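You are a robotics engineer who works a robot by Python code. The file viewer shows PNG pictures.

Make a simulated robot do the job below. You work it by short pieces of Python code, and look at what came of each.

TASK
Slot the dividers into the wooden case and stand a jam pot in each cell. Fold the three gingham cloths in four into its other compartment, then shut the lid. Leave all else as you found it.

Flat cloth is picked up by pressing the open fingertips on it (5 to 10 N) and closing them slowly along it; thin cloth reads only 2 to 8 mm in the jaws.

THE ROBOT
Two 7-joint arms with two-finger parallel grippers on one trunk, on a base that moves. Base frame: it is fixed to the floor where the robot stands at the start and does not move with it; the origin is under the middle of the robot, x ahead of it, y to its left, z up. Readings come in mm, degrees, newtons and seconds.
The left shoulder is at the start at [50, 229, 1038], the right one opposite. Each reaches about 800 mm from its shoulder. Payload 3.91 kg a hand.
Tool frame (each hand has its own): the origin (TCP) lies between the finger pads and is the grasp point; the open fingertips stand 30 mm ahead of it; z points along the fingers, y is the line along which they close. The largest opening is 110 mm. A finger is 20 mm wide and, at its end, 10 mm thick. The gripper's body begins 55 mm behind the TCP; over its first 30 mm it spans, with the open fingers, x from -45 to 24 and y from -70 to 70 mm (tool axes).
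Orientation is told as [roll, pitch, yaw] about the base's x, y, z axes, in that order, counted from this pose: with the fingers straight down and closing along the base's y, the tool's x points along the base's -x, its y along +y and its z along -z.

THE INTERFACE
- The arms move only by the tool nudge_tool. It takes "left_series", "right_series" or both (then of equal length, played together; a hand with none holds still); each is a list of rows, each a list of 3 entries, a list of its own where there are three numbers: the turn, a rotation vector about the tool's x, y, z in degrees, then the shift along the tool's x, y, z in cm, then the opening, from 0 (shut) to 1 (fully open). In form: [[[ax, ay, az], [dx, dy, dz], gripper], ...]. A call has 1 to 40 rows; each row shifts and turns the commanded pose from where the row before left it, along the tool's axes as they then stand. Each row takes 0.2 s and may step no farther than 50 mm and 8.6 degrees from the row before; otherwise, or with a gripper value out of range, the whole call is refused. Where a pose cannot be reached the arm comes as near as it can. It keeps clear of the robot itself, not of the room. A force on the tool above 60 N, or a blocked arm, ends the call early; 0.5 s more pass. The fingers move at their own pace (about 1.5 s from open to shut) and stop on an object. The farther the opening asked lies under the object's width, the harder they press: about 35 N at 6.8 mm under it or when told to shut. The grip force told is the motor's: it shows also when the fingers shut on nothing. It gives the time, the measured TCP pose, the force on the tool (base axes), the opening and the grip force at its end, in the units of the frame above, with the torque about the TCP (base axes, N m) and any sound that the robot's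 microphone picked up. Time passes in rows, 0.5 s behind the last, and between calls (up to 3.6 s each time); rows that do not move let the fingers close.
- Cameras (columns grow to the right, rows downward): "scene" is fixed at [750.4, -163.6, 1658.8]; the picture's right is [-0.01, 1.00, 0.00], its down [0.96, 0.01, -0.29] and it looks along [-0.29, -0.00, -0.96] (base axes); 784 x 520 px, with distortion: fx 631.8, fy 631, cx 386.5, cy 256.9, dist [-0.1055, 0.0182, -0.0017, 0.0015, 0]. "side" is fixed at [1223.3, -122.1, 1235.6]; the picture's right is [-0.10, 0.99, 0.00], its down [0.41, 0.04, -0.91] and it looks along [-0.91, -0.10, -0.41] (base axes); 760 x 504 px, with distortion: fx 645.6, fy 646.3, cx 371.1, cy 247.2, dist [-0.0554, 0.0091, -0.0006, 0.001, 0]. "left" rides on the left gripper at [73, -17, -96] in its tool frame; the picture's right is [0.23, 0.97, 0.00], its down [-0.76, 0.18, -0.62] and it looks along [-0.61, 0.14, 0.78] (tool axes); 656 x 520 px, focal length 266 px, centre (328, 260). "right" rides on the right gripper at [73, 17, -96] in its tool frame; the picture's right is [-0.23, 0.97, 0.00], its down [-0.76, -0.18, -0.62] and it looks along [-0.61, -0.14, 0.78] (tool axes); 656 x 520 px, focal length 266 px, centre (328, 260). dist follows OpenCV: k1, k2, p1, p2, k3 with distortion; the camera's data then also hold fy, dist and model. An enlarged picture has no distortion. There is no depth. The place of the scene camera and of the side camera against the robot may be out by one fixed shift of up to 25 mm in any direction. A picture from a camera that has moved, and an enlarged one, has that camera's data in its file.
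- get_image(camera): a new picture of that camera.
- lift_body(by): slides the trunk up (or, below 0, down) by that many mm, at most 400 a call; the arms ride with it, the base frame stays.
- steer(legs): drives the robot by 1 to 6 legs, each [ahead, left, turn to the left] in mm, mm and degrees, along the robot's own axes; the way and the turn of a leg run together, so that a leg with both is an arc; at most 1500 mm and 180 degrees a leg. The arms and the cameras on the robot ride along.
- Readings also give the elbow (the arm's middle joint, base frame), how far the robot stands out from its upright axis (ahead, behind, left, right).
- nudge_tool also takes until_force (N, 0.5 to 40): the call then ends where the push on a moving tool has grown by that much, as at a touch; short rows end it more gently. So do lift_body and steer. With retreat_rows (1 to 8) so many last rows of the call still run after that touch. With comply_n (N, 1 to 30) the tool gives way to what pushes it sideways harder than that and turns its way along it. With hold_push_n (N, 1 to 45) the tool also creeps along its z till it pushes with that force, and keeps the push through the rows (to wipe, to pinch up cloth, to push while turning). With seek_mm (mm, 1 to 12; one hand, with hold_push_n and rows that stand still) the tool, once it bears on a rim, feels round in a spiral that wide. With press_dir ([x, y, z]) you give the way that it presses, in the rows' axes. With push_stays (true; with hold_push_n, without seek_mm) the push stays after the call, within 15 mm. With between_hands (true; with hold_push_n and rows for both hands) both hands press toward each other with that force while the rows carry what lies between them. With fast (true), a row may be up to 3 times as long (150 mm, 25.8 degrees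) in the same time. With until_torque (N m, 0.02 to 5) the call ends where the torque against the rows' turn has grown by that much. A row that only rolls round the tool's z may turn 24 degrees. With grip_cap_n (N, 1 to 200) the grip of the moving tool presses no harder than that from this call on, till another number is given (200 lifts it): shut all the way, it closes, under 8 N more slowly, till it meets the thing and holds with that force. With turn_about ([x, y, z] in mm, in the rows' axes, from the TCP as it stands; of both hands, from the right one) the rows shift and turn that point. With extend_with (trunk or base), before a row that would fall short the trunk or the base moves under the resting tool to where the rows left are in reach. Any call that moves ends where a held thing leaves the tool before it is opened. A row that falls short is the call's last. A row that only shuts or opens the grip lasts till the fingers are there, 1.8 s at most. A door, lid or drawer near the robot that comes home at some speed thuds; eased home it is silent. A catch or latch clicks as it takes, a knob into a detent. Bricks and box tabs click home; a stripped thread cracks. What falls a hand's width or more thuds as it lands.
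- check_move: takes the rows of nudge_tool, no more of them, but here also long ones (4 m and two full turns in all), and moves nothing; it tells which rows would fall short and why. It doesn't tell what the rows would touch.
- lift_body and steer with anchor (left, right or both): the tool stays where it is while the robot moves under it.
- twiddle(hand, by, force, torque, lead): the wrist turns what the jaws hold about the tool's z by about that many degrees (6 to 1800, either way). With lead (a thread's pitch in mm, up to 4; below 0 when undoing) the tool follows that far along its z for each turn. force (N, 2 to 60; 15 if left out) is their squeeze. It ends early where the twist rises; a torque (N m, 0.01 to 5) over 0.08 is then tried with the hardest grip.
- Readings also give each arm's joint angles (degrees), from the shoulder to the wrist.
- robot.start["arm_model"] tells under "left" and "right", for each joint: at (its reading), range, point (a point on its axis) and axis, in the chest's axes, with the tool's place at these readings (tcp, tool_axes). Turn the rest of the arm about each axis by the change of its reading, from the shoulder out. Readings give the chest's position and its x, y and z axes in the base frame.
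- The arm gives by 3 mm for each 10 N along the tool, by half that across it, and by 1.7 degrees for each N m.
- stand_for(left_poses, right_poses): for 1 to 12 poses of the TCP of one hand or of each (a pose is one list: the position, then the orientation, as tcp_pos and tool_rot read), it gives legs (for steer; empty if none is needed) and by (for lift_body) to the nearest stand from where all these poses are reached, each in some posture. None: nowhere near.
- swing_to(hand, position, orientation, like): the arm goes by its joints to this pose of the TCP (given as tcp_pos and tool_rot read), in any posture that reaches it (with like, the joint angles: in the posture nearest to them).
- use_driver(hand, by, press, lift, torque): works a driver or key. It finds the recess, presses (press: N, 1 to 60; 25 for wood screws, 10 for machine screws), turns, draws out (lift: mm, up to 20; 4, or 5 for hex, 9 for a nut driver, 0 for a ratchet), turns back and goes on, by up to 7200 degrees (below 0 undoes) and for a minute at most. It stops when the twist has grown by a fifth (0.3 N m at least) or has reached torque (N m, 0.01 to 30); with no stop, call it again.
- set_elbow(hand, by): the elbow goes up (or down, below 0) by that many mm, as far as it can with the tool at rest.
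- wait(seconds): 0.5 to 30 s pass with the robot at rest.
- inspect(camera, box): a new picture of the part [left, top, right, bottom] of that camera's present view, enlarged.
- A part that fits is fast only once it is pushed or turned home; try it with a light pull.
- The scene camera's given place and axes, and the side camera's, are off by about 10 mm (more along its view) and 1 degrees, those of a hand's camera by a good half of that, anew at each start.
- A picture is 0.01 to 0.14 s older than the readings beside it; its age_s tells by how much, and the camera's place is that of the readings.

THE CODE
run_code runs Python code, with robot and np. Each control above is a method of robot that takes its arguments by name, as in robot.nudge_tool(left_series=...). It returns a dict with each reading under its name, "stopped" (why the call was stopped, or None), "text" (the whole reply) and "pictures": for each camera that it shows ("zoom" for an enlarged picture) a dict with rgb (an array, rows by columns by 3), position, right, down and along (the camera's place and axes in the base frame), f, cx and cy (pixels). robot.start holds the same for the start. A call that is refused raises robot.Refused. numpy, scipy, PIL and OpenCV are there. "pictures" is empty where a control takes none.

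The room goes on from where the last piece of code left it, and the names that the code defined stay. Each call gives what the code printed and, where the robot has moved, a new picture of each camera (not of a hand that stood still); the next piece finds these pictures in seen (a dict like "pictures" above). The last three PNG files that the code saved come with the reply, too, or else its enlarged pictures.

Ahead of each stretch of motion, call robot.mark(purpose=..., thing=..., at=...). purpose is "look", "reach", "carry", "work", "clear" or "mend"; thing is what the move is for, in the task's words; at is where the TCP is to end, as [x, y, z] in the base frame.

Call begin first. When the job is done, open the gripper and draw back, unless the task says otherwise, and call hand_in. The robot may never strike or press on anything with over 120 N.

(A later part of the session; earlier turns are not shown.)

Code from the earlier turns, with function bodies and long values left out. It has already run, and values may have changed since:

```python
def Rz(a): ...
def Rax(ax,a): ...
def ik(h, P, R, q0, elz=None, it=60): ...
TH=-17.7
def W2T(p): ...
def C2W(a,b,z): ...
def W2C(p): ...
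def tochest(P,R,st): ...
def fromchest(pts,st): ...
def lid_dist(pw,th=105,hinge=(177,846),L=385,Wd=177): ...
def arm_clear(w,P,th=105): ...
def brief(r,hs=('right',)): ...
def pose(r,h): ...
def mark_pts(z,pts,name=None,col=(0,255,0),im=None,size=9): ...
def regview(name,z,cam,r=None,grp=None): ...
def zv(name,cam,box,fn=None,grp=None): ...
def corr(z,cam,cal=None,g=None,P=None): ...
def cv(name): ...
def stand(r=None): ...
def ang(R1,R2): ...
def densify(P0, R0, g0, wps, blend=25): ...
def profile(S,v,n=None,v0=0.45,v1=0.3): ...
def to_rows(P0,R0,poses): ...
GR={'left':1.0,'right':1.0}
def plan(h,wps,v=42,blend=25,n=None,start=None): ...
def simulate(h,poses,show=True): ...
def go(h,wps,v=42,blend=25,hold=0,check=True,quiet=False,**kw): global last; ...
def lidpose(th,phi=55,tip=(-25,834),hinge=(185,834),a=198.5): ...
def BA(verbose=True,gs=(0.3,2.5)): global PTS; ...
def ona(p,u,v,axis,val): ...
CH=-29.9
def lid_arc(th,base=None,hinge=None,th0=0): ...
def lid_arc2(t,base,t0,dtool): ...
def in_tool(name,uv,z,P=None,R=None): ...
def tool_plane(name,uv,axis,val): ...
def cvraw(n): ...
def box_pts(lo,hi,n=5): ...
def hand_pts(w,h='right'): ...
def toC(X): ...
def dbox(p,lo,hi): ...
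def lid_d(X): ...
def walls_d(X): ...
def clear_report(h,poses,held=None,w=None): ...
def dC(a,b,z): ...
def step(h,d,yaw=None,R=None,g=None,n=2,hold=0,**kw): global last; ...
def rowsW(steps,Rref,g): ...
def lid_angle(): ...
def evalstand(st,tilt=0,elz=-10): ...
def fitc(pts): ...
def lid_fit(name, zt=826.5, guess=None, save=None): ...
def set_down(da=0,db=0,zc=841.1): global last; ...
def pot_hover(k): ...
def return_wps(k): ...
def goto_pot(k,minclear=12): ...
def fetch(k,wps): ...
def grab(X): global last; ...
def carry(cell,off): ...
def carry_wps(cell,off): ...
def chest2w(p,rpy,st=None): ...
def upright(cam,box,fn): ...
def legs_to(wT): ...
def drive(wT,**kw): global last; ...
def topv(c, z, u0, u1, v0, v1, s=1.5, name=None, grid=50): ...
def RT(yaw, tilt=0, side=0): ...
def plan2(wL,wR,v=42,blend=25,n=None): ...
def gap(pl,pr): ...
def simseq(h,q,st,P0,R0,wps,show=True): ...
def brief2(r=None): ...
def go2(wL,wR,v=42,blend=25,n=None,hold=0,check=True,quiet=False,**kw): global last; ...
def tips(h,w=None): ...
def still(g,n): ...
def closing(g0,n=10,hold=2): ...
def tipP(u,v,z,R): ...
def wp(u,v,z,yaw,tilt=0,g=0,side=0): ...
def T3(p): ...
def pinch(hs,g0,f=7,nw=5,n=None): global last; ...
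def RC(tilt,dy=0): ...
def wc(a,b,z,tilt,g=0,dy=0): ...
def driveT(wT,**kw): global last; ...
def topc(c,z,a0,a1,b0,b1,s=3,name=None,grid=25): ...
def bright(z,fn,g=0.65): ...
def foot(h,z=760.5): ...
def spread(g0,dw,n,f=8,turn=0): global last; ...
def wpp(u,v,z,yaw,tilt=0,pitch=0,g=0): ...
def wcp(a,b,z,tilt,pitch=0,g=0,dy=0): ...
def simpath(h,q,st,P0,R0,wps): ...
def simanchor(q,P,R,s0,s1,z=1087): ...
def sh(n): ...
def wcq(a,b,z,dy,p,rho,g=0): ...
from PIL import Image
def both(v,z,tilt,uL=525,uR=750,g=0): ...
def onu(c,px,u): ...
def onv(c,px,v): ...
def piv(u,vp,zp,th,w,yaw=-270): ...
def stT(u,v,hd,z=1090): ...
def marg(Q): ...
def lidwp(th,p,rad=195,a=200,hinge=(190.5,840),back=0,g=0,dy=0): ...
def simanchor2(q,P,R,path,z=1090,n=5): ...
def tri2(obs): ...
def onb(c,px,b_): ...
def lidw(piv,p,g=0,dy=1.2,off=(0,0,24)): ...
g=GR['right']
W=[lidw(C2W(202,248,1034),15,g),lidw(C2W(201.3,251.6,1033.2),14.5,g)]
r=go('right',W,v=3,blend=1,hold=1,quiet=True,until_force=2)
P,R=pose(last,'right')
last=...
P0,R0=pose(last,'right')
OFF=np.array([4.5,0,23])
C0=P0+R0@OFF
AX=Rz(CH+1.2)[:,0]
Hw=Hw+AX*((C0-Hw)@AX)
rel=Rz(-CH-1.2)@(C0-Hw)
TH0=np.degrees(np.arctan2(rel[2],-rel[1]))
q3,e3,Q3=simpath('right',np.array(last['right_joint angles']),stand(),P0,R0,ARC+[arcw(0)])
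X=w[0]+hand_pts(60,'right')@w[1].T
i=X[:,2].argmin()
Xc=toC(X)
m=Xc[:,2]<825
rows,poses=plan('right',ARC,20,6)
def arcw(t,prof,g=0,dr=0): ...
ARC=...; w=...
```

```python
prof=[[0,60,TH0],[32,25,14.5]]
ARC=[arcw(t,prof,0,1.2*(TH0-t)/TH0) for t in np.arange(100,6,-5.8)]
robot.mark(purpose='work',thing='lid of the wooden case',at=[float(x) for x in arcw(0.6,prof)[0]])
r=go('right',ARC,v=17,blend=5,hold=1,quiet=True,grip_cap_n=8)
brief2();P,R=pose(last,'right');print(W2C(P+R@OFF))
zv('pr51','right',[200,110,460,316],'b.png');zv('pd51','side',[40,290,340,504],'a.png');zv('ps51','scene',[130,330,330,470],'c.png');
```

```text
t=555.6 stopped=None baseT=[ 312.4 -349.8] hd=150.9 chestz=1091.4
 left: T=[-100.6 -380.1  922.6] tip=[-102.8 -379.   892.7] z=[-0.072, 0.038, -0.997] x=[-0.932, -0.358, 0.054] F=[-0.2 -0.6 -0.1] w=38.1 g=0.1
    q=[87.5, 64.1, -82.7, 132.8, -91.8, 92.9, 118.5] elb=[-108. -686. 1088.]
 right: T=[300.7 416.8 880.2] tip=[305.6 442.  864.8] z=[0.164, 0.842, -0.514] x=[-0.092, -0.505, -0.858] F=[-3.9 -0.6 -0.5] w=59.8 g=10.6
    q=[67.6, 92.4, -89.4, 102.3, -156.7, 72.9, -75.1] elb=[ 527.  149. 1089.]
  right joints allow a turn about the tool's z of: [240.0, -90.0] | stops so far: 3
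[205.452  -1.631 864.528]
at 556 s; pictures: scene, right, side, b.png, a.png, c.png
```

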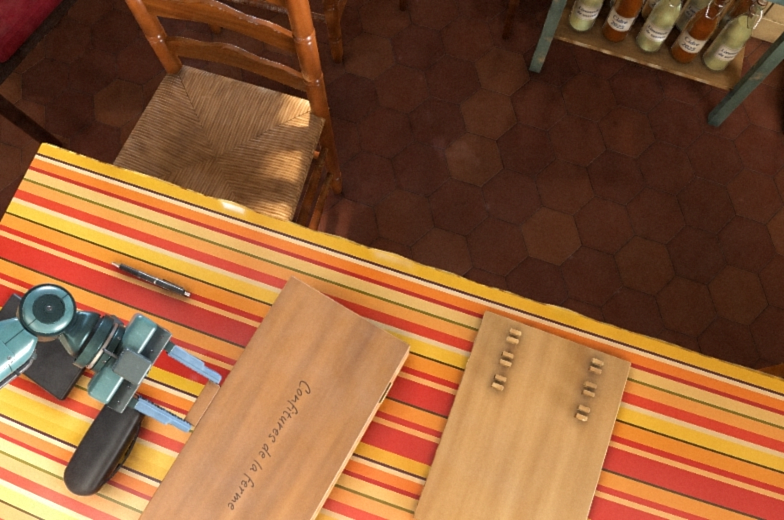

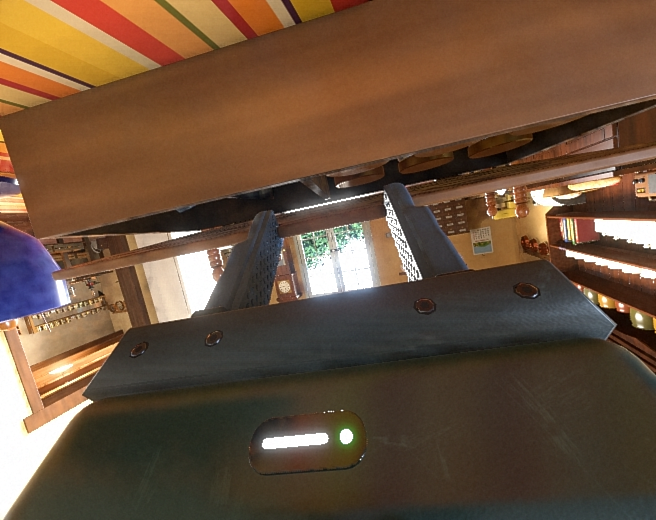

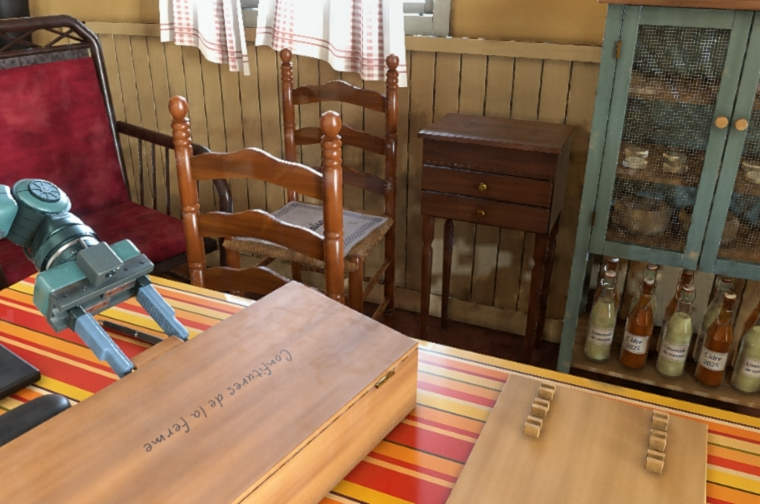

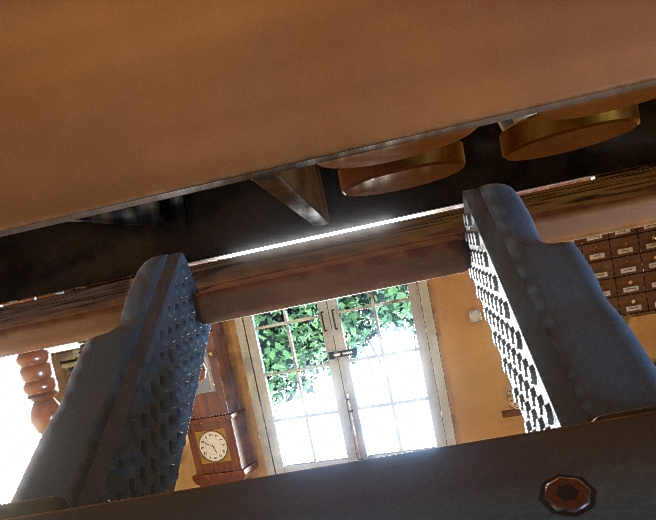

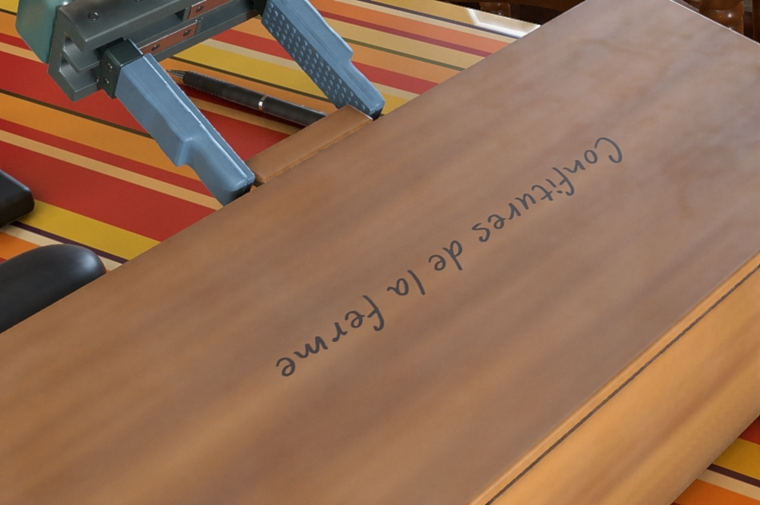

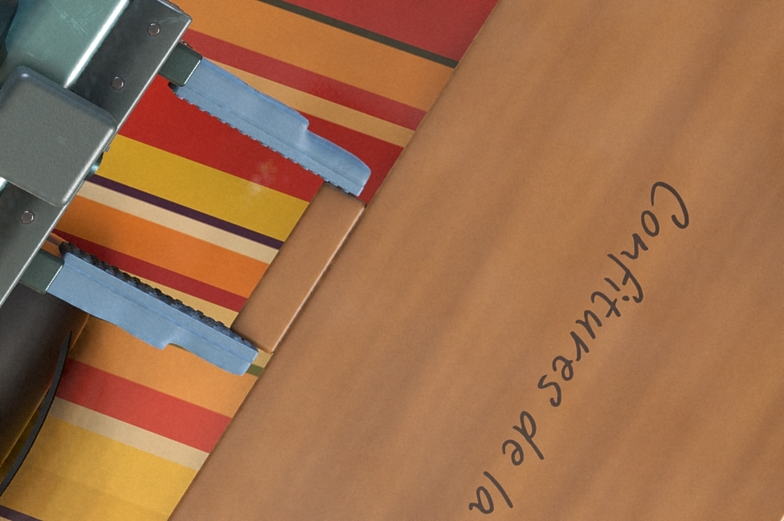

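```python
W=[lidw(C2W(204.6,-2.3,850),31.5,0,off=OFF),lidw(C2W(204.4,-2.4,837),32,0,off=OFF)]
r=go('right',W,v=3.5,blend=2,hold=0,quiet=True,until_force=2.5)
brief2();P,R=pose(last,'right');print(W2C(P+R@OFF))
zv('pr52','right',[0,100,656,320],'b.png');zv('pd52','side',[200,290,440,490],'a.png');
```

```text
t=557.5 stopped=stopped in row 7 (right hand): the force on the tool changed by as much as was asked; the commanded pose now lies on the row's line, as far along as the tool got baseT=[ 312.4 -349.8] hd=150.9 chestz=1091.4
 left: T=[-100.5 -380.   922.6] tip=[-102.7 -378.9  892.7] z=[-0.072, 0.038, -0.997] x=[-0.932, -0.358, 0.054] F=[-0.1 -0.7 -0.3] w=38.1 g=0.1
    q=[87.5, 64.1, -82.7, 132.8, -91.8, 92.9, 118.5] elb=[-108. -686. 1088.]
 right: T=[300.4 416.1 865.3] tip=[305.3 441.1 849.5] z=[0.164, 0.834, -0.527] x=[-0.1, -0.517, -0.85] F=[-2.3 -1.4 -0.7] w=59.8 g=9.3
    q=[66.1, 91.5, -90.1, 101.1, -156.8, 71.8, -73.2] elb=[ 523.  151. 1087.]
  right joints allow a turn about the tool's z of: [240.0, -100.0] | stops so far: 3 | stopped in row 7 (right hand): the force on the tool changed by as much as was asked; the commanded pose now lies on the row's line, as far along as the tool got
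[205.295  -2.562 849.356]
at 557 s; pictures: scene, right, side, b.png, a.png
```

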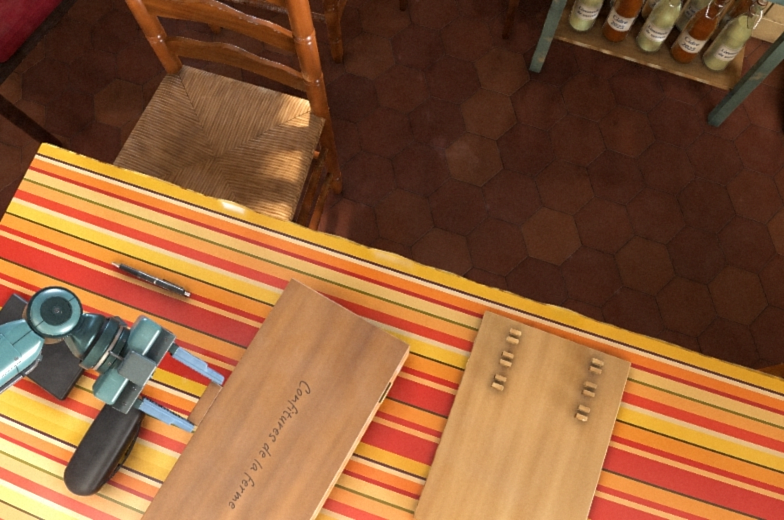

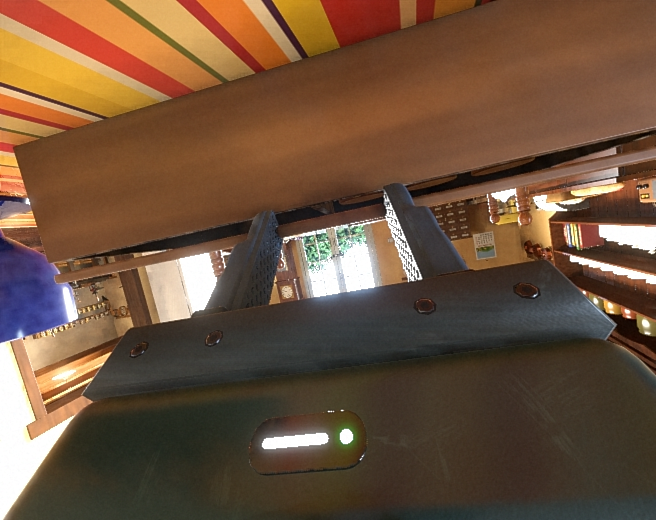

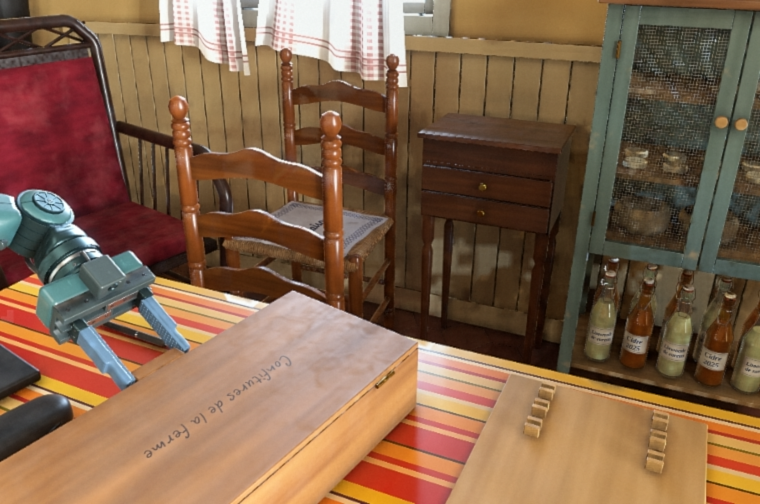

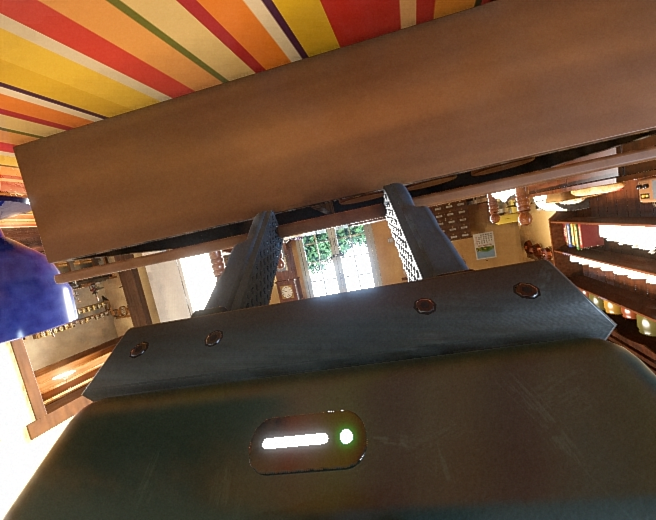

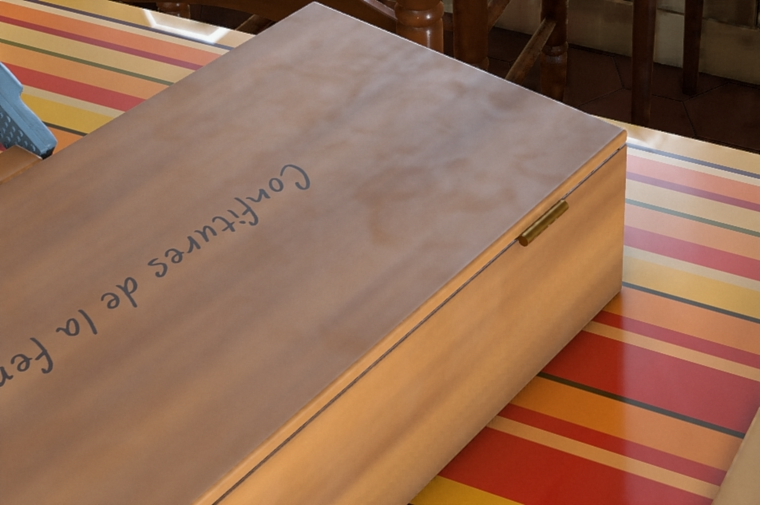

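```python
W=[lidw(C2W(205,-2.6,838),32,0,off=OFF)]
r=go('right',W,v=2.5,blend=2,hold=1,quiet=True,until_force=4.5)
brief2();P,R=pose(last,'right');print(W2C(P+R@OFF))
zv('pr53','right',[0,100,656,320],'b.png');zv('pr53b','right',[230,160,430,280],'a.png');
```

```text
t=559.2 stopped=None baseT=[ 312.4 -349.8] hd=150.9 chestz=1091.5
 left: T=[-100.5 -380.4  922.5] tip=[-102.7 -379.2  892.6] z=[-0.073, 0.039, -0.997] x=[-0.932, -0.358, 0.054] F=[-0.  -0.6 -0.2] w=38.1 g=0.2
    q=[87.5, 64.1, -82.7, 132.8, -91.8, 92.9, 118.5] elb=[-108. -686. 1088.]
 right: T=[300.6 416.  857. ] tip=[305.4 441.  841.1] z=[0.162, 0.833, -0.528] x=[-0.106, -0.518, -0.849] F=[-2.7 -1.6  2.4] w=59.8 g=9.8
    q=[65.3, 90.9, -90.6, 100.4, -157.3, 71.0, -71.6] elb=[ 520.  152. 1085.]
  right joints allow a turn about the tool's z of: [240.0, -100.0] | stops so far: 3
[205.411  -2.714 841.026]
at 559 s; pictures: scene, right, side, b.png, a.png
```

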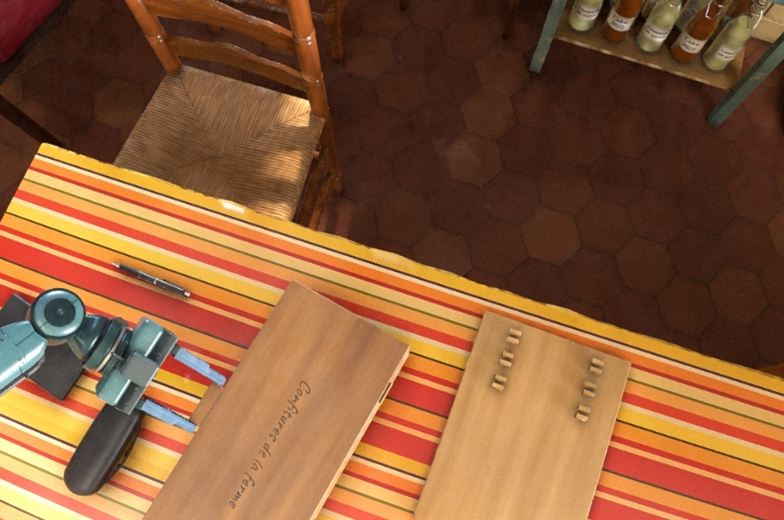

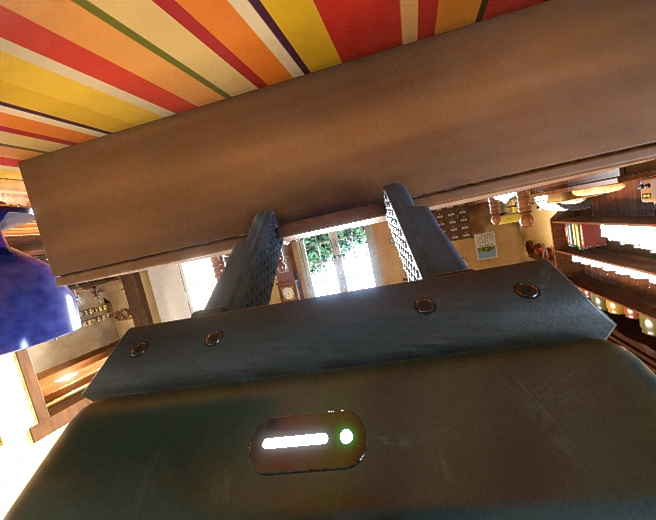

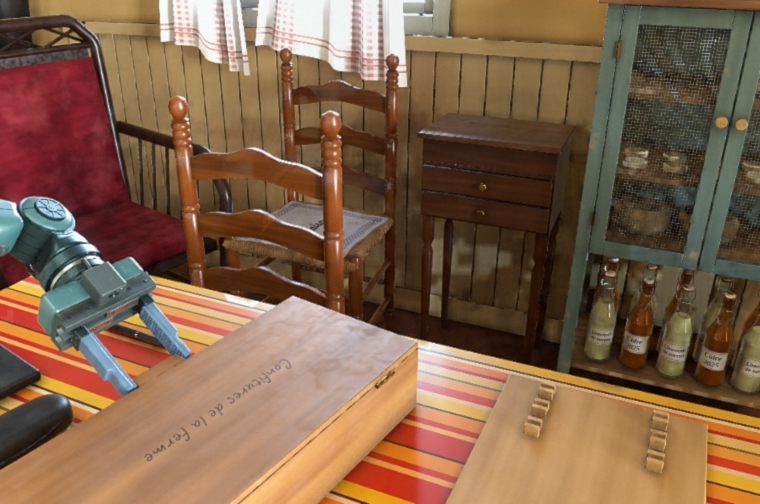

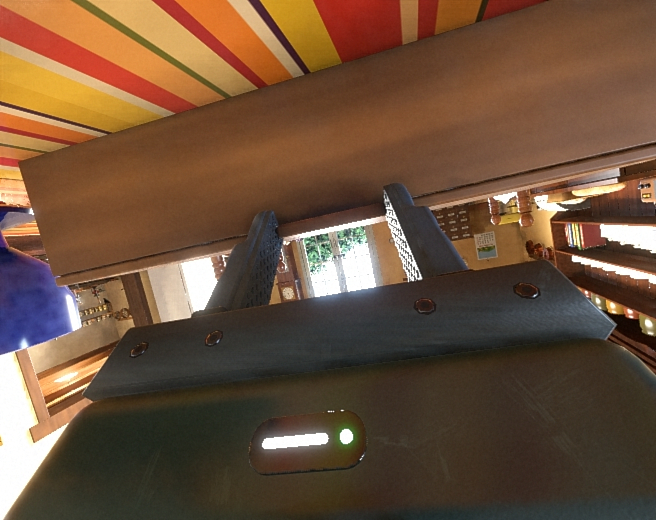

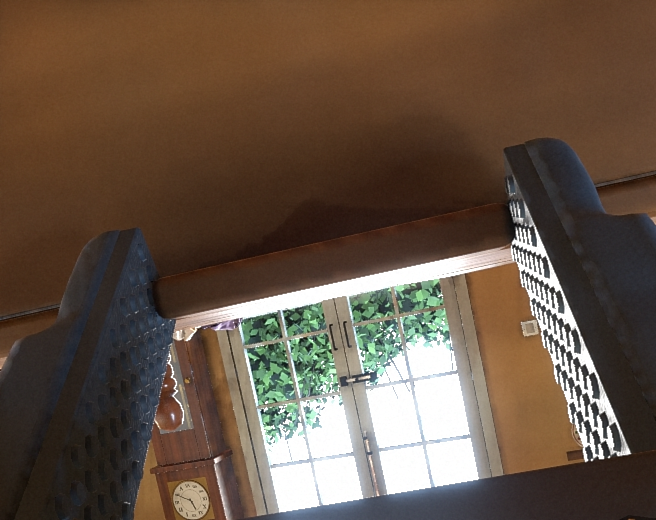

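```python
W=[lidw(C2W(205,-45,872),34,0.8,off=OFF),lidw(C2W(212,-130,965),50,0.8,off=OFF)]
robot.mark(purpose='clear',thing='lid of the wooden case',at=[float(x) for x in W[-1][0]])
q3,e3,Q3=simpath('right',np.array(last['right_joint angles']),stand(),*pose(last,'right'),W);print(round(e3,1),marg(Q3),q3.round())
last=robot.nudge_tool(right_series=still(0.72,2),grip_cap_n=200);GR['right']=0.72;print(last['right_grip_width'],last['right_force'])
if last['right_grip_width']>70:
    r=go('right',W,v=26,blend=25,hold=1,quiet=True)
    brief2()
zv('pr54','right',[100,0,600,300],'b.png');zv('pd54','side',[0,270,440,504],'a.png');
```

```text
0.0 [90. 48. 58. 21.  9. 17. 84.] [  80.   99.  -73.  123. -125.   98.  -88.]
78.8 [0.2, 0.0, 0.3]
t=563.1 stopped=None baseT=[ 312.4 -349.8] hd=150.9 chestz=1091.4
 left: T=[-100.3 -380.   922.7] tip=[-102.6 -378.8  892.8] z=[-0.074, 0.039, -0.996] x=[-0.933, -0.356, 0.056] F=[-0.  -0.6 -0.4] w=38.1 g=0.0
    q=[87.5, 64.1, -82.7, 132.8, -91.8, 92.9, 118.5] elb=[-108. -686. 1088.]
 right: T=[280.9 296.7 985.6] tip=[284.5 315.7 962.7] z=[0.122, 0.633, -0.765] x=[-0.145, -0.751, -0.644] F=[-0.1  0.4  0.2] w=87.8 g=0.0
    q=[77.7, 98.5, -70.9, 122.5, -125.0, 97.7, -88.3] elb=[ 554.  133. 1104.]
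  right joints allow a turn about the tool's z of: [260.0, -80.0] | stops so far: 3
at 563 s; pictures: scene, right, side, b.png, a.png
```

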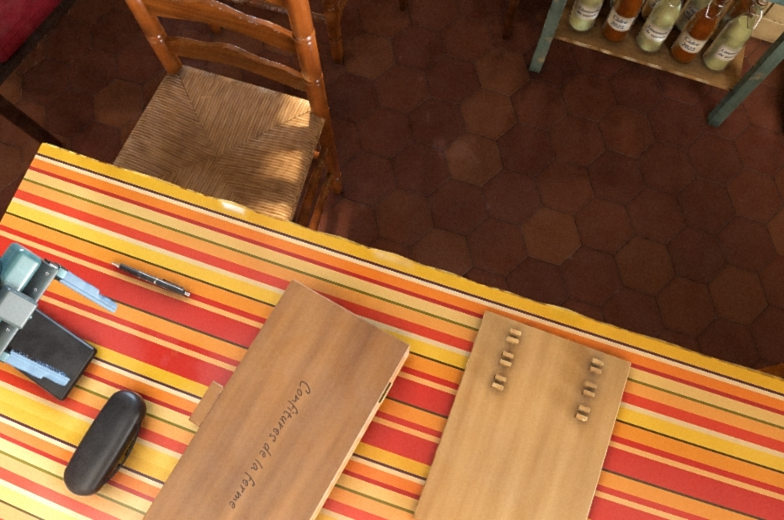

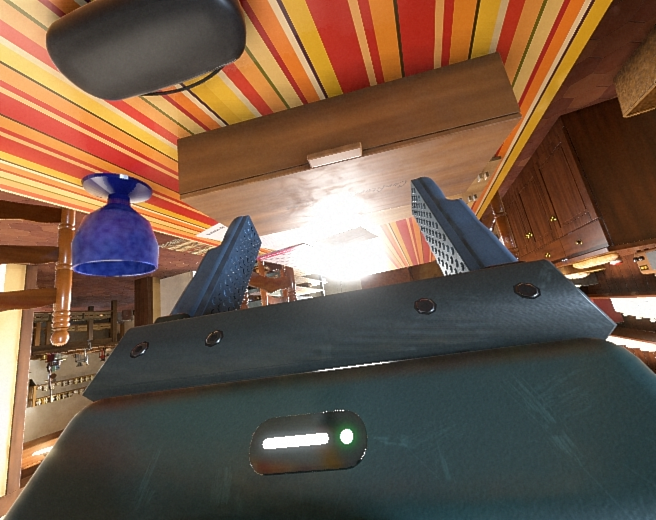

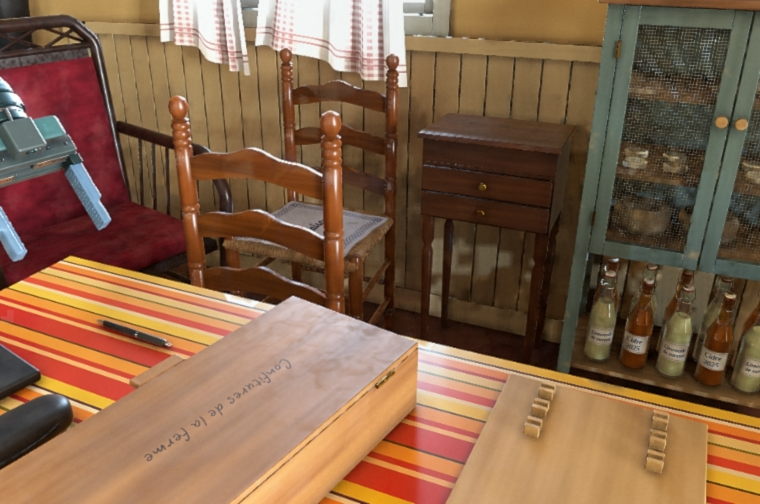

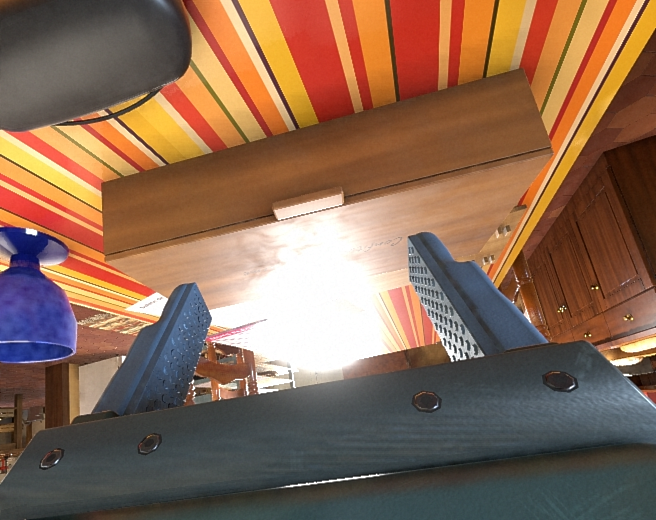

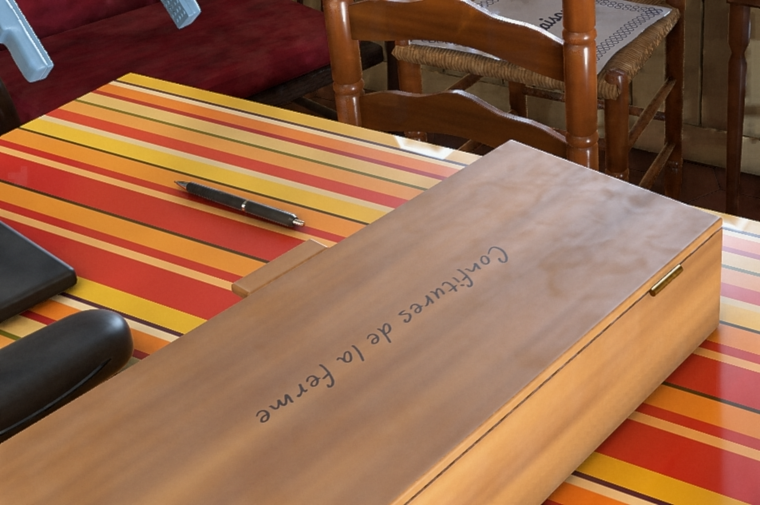

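```python
a0=robot.start['pictures']['scene']['rgb'];a1=robot.get_image(camera='scene')['pictures']['scene']['rgb']
Image.fromarray(np.vstack([a0,a1])).save('a.png')
Image.fromarray((a0*0.5+a1*0.5).astype(np.uint8)).resize((1176,780)).save('b.png')
```

```text
at 563 s; pictures: a.png, b.png
```

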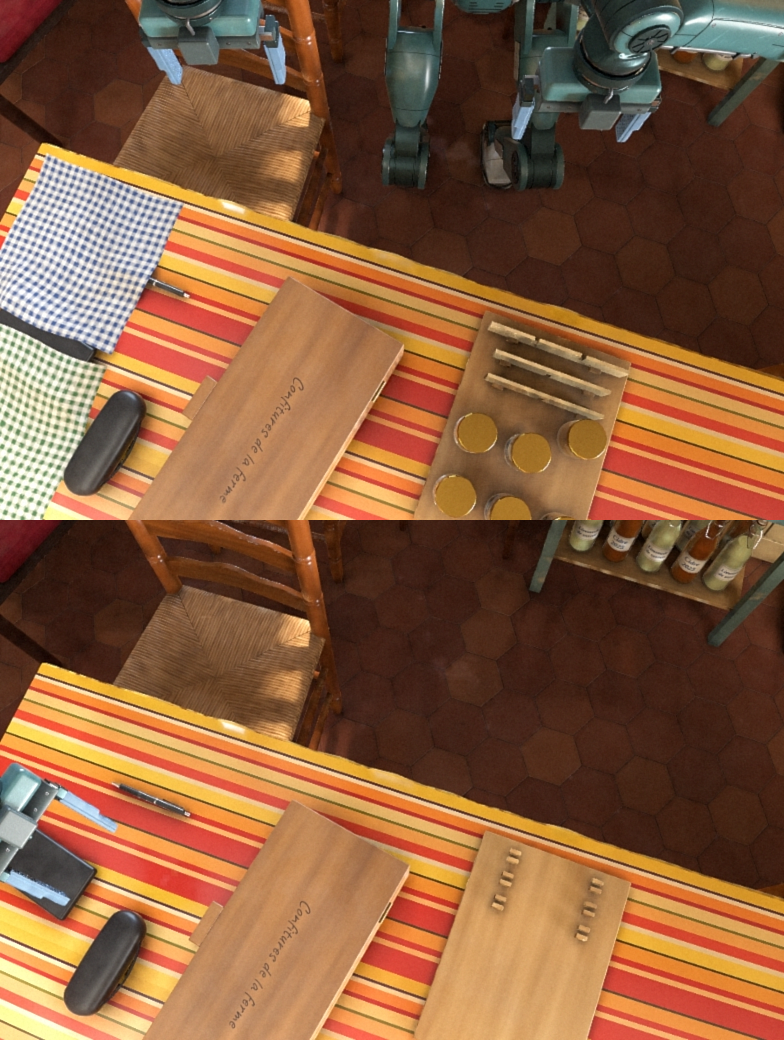

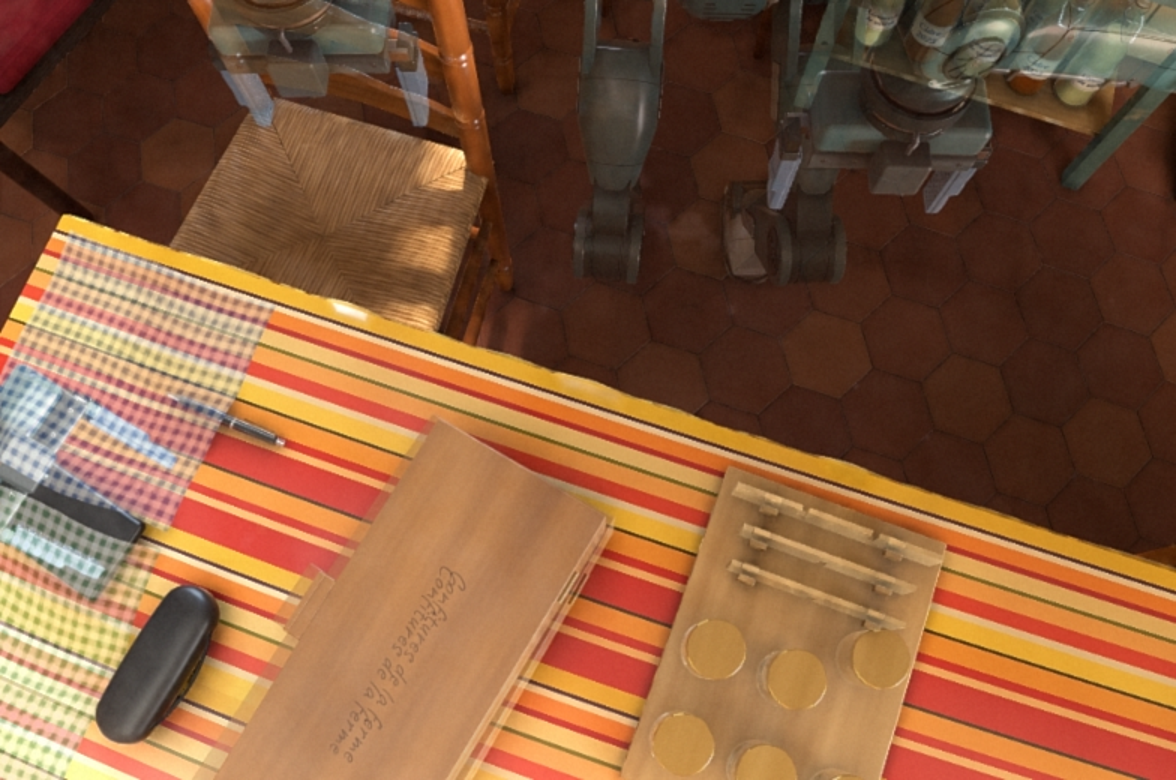

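Request:
hand_in()

```text
Handed in.
```

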